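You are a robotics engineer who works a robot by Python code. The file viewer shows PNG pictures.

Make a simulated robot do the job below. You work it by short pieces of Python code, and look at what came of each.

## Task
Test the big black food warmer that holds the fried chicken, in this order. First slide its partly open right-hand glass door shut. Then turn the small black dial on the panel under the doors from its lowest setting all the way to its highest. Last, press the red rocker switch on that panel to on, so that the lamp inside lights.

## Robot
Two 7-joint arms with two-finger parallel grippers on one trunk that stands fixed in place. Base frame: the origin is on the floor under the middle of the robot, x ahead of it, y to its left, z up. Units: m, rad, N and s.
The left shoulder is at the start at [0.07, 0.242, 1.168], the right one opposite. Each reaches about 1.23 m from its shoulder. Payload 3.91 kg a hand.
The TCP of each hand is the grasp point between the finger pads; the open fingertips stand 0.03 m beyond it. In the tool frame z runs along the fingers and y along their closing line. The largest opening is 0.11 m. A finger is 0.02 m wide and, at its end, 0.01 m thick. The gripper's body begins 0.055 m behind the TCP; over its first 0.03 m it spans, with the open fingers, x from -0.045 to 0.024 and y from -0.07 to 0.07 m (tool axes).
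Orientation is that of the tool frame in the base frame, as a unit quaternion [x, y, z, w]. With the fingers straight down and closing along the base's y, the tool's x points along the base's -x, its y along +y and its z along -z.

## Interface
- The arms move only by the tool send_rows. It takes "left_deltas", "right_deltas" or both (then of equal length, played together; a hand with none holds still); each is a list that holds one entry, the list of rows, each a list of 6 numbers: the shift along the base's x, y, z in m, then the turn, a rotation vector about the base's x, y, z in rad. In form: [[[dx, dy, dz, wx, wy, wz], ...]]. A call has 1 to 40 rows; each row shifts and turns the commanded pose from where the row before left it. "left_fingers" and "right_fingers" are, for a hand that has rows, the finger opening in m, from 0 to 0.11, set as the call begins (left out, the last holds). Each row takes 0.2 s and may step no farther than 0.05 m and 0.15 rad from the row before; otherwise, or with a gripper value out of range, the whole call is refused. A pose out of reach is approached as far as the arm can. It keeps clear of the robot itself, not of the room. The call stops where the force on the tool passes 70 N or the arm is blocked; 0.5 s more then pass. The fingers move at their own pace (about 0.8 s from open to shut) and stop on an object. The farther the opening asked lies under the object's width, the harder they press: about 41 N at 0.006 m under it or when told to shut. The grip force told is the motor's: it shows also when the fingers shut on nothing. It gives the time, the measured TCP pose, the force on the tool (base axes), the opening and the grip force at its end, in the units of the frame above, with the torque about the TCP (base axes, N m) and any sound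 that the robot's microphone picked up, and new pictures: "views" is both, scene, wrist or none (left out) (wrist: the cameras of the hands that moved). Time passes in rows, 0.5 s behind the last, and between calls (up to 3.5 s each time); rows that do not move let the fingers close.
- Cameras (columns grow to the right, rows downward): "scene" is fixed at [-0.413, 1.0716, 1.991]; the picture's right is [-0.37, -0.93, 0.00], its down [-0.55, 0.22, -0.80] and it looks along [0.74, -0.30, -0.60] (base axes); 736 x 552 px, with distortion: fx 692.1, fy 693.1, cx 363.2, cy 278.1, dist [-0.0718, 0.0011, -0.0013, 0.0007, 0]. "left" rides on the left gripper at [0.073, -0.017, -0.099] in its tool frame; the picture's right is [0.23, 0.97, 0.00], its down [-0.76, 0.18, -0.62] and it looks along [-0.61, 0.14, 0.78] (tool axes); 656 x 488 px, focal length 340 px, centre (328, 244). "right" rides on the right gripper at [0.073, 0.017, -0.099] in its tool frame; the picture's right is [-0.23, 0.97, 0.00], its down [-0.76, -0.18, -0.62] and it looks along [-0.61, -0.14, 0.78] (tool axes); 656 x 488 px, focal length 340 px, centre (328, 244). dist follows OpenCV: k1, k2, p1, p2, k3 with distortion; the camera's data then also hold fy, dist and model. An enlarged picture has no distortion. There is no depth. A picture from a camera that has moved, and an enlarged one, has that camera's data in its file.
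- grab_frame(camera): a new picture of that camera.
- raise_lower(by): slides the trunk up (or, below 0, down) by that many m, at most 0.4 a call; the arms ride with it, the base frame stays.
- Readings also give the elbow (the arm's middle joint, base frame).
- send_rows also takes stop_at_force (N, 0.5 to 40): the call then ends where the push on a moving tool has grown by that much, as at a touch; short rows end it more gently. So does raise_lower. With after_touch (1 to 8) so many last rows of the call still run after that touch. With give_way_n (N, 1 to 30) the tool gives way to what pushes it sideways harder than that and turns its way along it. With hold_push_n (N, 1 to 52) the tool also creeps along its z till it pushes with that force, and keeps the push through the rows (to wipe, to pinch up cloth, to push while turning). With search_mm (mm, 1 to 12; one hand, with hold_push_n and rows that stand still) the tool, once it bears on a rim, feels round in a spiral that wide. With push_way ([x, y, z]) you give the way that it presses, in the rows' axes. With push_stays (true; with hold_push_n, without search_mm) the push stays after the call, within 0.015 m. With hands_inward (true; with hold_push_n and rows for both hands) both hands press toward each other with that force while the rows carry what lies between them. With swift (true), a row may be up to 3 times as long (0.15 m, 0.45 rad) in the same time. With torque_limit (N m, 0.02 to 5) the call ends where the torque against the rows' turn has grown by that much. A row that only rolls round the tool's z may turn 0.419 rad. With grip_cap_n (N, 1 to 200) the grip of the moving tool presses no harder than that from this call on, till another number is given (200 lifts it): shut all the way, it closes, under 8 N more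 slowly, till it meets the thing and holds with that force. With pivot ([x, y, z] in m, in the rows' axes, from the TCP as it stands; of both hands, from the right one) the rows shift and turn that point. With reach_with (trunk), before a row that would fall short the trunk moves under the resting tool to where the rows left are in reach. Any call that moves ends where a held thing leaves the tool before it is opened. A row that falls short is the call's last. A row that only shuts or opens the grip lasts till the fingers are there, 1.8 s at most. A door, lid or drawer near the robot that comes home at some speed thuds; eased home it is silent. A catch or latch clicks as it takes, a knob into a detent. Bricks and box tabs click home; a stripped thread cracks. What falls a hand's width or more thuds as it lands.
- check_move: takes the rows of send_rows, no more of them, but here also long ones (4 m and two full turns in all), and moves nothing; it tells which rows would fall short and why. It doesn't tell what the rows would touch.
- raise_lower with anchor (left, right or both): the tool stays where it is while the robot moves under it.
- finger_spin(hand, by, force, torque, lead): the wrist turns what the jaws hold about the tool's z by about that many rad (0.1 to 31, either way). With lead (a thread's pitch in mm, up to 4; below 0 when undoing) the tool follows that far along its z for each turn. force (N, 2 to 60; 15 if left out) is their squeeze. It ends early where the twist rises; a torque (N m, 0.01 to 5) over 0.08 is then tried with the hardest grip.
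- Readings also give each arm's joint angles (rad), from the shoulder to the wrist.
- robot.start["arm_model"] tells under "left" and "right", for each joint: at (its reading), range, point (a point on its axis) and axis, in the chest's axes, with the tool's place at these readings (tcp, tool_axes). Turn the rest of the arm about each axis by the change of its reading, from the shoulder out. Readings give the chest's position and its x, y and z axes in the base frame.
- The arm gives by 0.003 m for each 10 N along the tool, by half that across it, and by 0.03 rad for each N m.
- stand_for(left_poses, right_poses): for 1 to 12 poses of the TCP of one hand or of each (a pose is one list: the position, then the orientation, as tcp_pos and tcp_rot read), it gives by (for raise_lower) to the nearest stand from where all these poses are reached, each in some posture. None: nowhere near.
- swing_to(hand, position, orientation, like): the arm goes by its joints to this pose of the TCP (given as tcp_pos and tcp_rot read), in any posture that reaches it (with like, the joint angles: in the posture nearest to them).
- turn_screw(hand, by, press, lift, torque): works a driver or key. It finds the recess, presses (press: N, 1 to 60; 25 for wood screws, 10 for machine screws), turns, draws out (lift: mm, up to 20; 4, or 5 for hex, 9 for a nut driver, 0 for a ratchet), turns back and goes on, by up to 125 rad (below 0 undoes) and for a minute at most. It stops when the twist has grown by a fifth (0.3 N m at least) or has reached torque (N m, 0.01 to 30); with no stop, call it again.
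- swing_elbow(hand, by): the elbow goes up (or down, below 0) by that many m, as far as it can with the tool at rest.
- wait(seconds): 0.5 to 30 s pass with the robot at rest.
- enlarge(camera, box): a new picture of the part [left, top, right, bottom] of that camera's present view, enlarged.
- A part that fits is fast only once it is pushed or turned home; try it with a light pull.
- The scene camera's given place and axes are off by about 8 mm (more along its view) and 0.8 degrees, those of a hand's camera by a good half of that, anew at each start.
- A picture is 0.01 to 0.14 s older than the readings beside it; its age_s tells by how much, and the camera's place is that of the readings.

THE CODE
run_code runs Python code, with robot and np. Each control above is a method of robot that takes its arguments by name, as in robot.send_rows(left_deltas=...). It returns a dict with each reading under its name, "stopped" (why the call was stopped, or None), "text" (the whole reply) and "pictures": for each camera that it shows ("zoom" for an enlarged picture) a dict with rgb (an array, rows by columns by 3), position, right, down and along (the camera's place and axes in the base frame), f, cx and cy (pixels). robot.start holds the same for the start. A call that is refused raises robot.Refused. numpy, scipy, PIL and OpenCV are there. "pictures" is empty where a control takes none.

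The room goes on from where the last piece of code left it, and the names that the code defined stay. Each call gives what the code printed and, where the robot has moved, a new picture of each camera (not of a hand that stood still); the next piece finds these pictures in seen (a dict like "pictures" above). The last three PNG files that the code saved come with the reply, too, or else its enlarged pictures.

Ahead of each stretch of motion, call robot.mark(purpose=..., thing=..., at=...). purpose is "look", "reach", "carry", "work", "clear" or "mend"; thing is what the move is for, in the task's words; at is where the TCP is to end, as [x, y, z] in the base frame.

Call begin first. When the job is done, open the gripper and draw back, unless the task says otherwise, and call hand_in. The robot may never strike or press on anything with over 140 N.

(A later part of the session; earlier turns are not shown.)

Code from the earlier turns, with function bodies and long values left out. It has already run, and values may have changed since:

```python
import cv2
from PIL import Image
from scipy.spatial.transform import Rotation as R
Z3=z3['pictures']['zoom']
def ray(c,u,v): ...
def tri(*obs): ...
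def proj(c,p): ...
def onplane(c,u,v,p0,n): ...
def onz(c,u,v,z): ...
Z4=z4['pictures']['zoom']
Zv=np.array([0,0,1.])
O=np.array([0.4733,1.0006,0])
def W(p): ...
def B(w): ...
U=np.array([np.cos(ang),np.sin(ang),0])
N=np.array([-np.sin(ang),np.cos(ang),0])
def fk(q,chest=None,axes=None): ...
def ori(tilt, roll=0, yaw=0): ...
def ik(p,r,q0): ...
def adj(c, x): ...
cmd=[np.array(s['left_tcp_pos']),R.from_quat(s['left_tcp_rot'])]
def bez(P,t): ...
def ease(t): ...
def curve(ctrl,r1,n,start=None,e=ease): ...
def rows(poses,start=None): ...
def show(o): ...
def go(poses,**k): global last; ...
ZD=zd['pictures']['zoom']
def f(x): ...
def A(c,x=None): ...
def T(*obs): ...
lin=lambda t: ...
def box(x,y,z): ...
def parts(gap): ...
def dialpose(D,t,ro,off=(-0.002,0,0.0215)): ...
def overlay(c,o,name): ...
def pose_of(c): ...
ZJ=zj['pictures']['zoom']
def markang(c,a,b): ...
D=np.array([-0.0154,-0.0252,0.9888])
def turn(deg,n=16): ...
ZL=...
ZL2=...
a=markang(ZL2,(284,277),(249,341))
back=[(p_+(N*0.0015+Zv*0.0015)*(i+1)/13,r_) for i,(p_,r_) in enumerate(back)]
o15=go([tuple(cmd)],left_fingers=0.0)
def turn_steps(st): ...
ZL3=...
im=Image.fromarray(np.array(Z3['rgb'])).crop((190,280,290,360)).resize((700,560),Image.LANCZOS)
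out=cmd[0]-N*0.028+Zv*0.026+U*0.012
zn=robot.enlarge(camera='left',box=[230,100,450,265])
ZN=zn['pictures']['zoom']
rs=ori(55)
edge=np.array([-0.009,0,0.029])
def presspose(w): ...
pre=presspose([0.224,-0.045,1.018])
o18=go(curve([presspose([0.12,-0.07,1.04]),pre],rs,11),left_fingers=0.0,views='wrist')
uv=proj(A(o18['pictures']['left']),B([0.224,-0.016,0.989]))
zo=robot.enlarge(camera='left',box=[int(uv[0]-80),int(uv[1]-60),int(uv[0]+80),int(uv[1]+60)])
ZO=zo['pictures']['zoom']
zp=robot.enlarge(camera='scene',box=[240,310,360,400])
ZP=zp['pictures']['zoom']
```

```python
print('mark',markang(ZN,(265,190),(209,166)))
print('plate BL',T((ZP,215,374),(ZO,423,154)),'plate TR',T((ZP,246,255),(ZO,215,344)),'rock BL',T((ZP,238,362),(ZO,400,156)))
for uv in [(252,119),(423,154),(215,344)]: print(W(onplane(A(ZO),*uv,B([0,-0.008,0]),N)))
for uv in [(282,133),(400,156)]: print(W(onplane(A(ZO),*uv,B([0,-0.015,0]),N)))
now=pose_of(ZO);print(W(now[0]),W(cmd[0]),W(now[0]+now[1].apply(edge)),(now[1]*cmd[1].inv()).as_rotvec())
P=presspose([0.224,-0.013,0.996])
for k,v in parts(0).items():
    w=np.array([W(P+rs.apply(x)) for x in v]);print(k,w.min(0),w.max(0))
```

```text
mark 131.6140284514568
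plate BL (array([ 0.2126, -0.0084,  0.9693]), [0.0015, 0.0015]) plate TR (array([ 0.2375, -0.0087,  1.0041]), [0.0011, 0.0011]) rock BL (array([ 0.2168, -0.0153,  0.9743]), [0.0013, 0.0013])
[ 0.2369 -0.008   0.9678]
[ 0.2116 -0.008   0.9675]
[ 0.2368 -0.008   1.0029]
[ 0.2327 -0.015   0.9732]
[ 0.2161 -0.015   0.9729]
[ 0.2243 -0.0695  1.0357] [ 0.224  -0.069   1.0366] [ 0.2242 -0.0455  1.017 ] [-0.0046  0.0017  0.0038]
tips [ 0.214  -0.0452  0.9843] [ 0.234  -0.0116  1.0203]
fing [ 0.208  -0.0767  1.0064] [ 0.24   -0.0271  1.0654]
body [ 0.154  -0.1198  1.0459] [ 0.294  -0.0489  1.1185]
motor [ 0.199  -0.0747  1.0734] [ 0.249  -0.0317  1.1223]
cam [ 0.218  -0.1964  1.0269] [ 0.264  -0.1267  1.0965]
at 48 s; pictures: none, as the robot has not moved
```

```python
def rect(c,n,half=0.04,N_=800,ctr=D):
    c=A(c);g=np.linspace(-half,half,N_);uu,zz=np.meshgrid(g,-g)
    P=O+(ctr[0]+uu)[...,None]*U+n*N+(ctr[2]+zz)[...,None]*Zv-c['position']
    z=P@c['along'];mx=(c['f']*(P@c['right'])/z+c['cx']).astype('f4');my=(c['f']*(P@c['down'])/z+c['cy']).astype('f4')
    return cv2.remap(np.array(c['rgb']),mx,my,cv2.INTER_CUBIC),uu,zz
ims=[]
for nm,c in [('start',ZJ),('1',ZL),('2',ZL2),('3',ZL3),('released',ZN)]:
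    im,uu,zz=rect(c,-0.031,0.02,400);g=im.mean(2);rr_=np.hypot(uu,zz)
    inner=g[rr_<0.009];th=(np.median(inner)+np.percentile(inner,98))/2
    m=((g>th)&(rr_<0.0165)).astype('u1');n_,lab=cv2.connectedComponents(m)
    k=np.bincount(lab[(rr_<0.009)&(m>0)]).argmax();pts=np.c_[uu[lab==k],zz[lab==k]]
    v=np.linalg.svd(pts-pts.mean(0),full_matrices=False)[2][0];v*=np.sign(v@pts.mean(0))
    print(nm,np.degrees(np.arctan2(*v)),np.degrees(np.arctan2(*pts.mean(0))));ims.append(im)
Image.fromarray(np.hstack([ims[0],ims[3],ims[4]])).save('a.png')
```

```text
start -134.42199830696816 -130.02250961390016
1 -36.41494647218053 -55.059358704186444
2 64.218477073845 84.31911977965316
3 132.87240461055376 147.2667801296644
released 132.7763478694127 145.28417135095125
at 48 s; pictures: a.png
```

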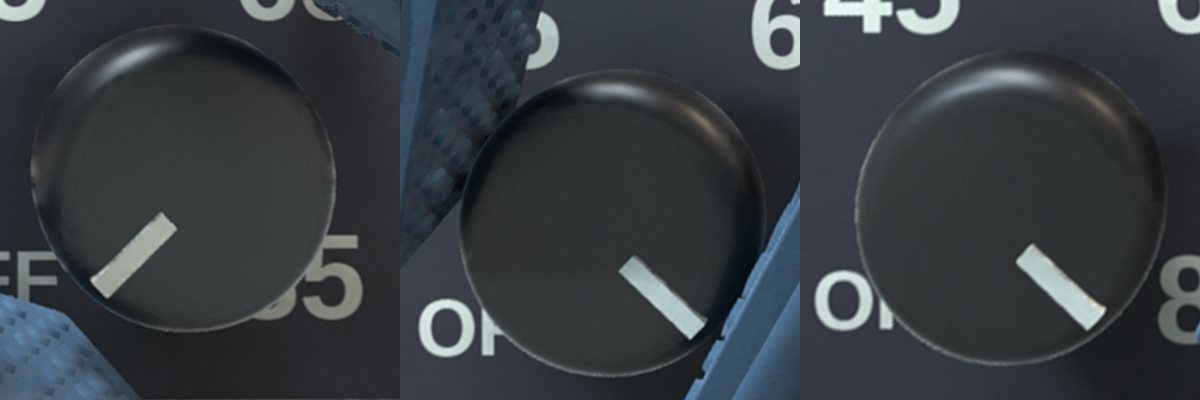

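```python
a_=W(onplane(A(ZN),203,372,B([0,-0.008,0]),N));b_=W(onplane(A(ZN),391,314,B([0,-0.008,0]),N));print(a_,b_)
cmd[:]=now
robot.mark(purpose='work',thing='red rocker switch, press to on',at=presspose([0.2243,-0.014,0.9935]).tolist())
p1=presspose([0.2243,-0.027,0.9935])
ps=curve([presspose([0.2243,-0.039,0.9935]),p1],rs,7,e=lin)
ps+=[(p1+N*0.002*(i+1),rs) for i in range(10)]
pe=ps[-1][0]
ps+=[(pe-N*0.008,rs),(pe-N*0.022+Zv*0.006,rs),(pe-N*0.036+Zv*0.024,rs),(pe-N*0.044+Zv*0.042,rs)]
o19=go(ps,stop_at_force=9,after_touch=4,views='wrist')
zq=robot.enlarge(camera='scene',box=[240,310,360,400]);ZQ=zq['pictures']['zoom']
```

```text
[ 0.0027 -0.008   1.0036] [-0.0351 -0.008   1.0036]
t 52.2 stopped None W [ 0.2227 -0.0885  1.056 ] F(u,n,z) [ 0.2828  0.5657 -0.1   ] M [-0.0141  0.0141 -0.03  ] gap 0.0001 31.4 q [0.932, 1.848, -0.969, 2.023, 1.145, -1.18, 1.145] elbow [-0.182  -0.5042  1.2552]
  > left joints allow a turn about the tool's z of: [4.538, -1.92]
  > a touch in row 14; it went on from row 18
  > heard: click
at 52 s; pictures: scene, left, 063_zoom.png
```

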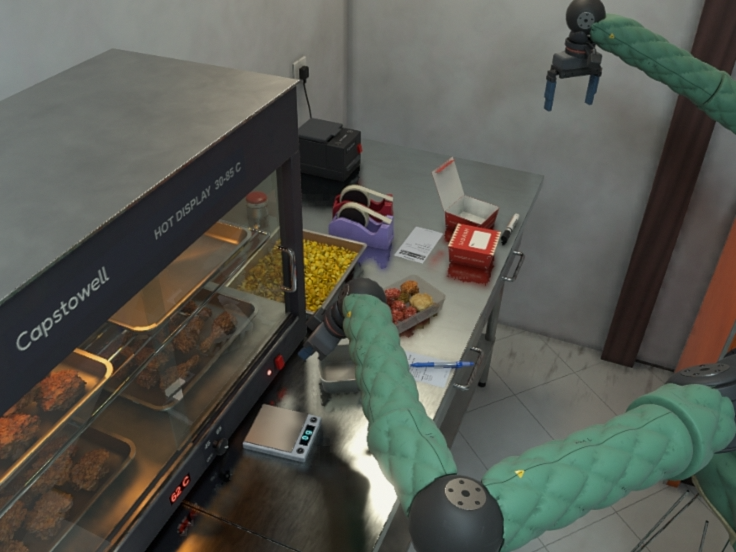

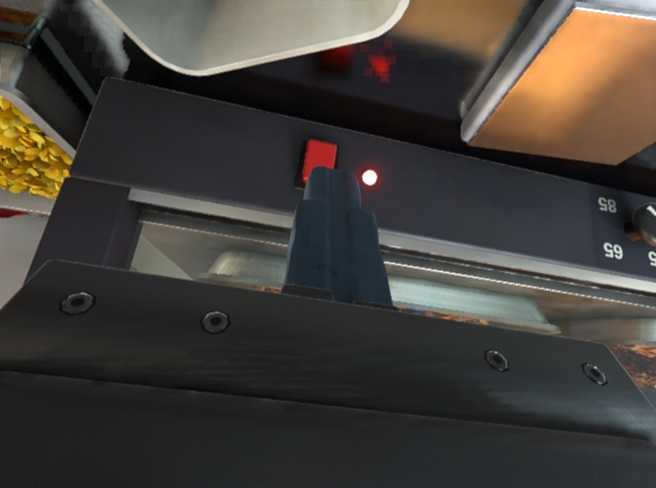

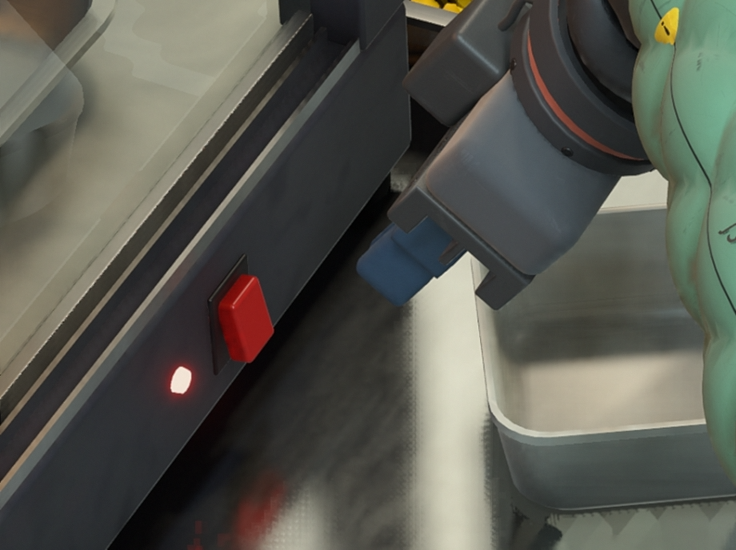

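```python
cmd[:]=[np.array(o19['left_tcp_pos']),R.from_quat(o19['left_tcp_rot'])]
end=B([0.22,-0.20,1.20])
robot.mark(purpose='clear',thing='food warmer',at=end.tolist())
o20=go(curve([end],cmd[1],7),left_fingers=0.11,views='wrist')
robot.enlarge(camera='scene',box=[255,290,325,345])
robot.enlarge(camera='scene',box=[150,410,280,510])
```

```text
t 53.9 stopped None W [ 0.221  -0.1976  1.2012] F(u,n,z) [-0.495  -0.0707 -0.2   ] M [ 0.0141 -0.     -0.02  ] gap 0.1099 0.2 q [1.04, 1.963, -0.763, 2.199, 1.354, -1.424, 1.121] elbow [-0.2118 -0.5658  1.2858]
  > left joints allow a turn about the tool's z of: [4.189, -1.92]
at 54 s; pictures: scene, left, 066_zoom.png, 067_zoom.png
```

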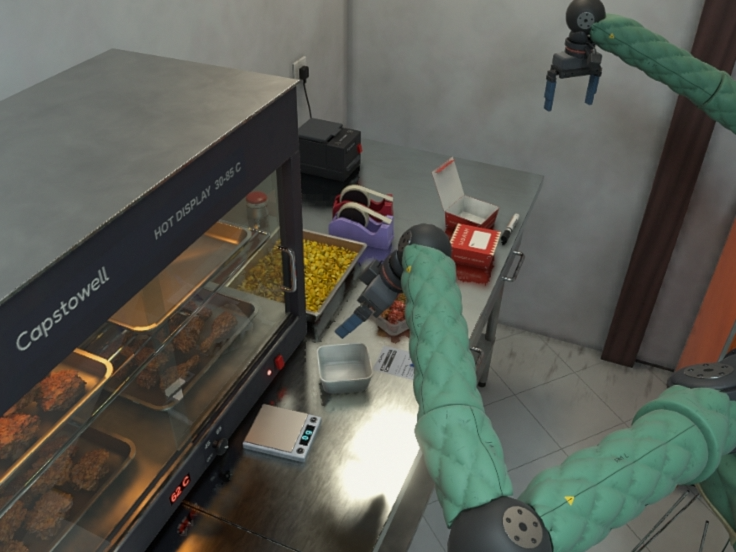

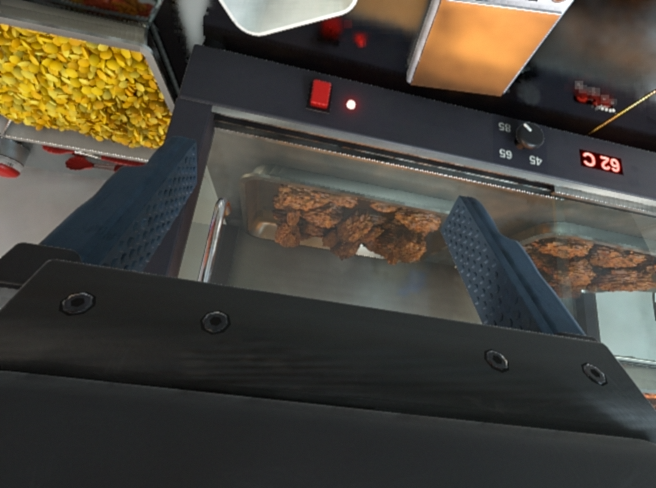

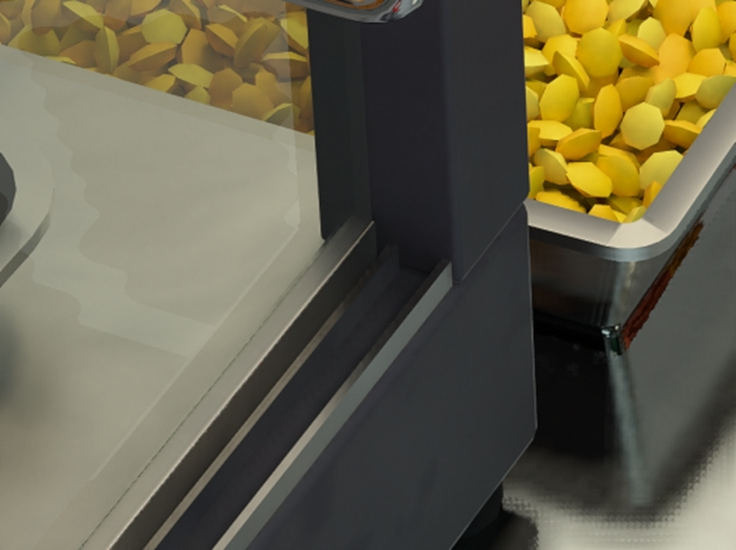

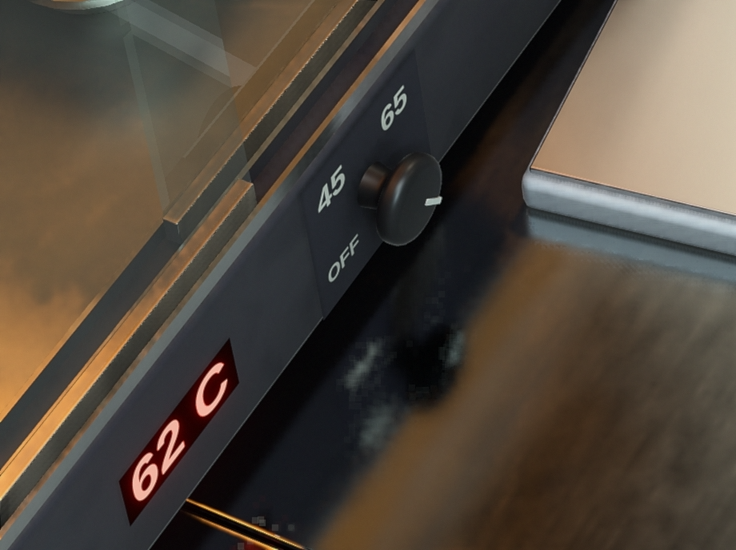

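Request:
hand_in()

```text
Handed in.
```

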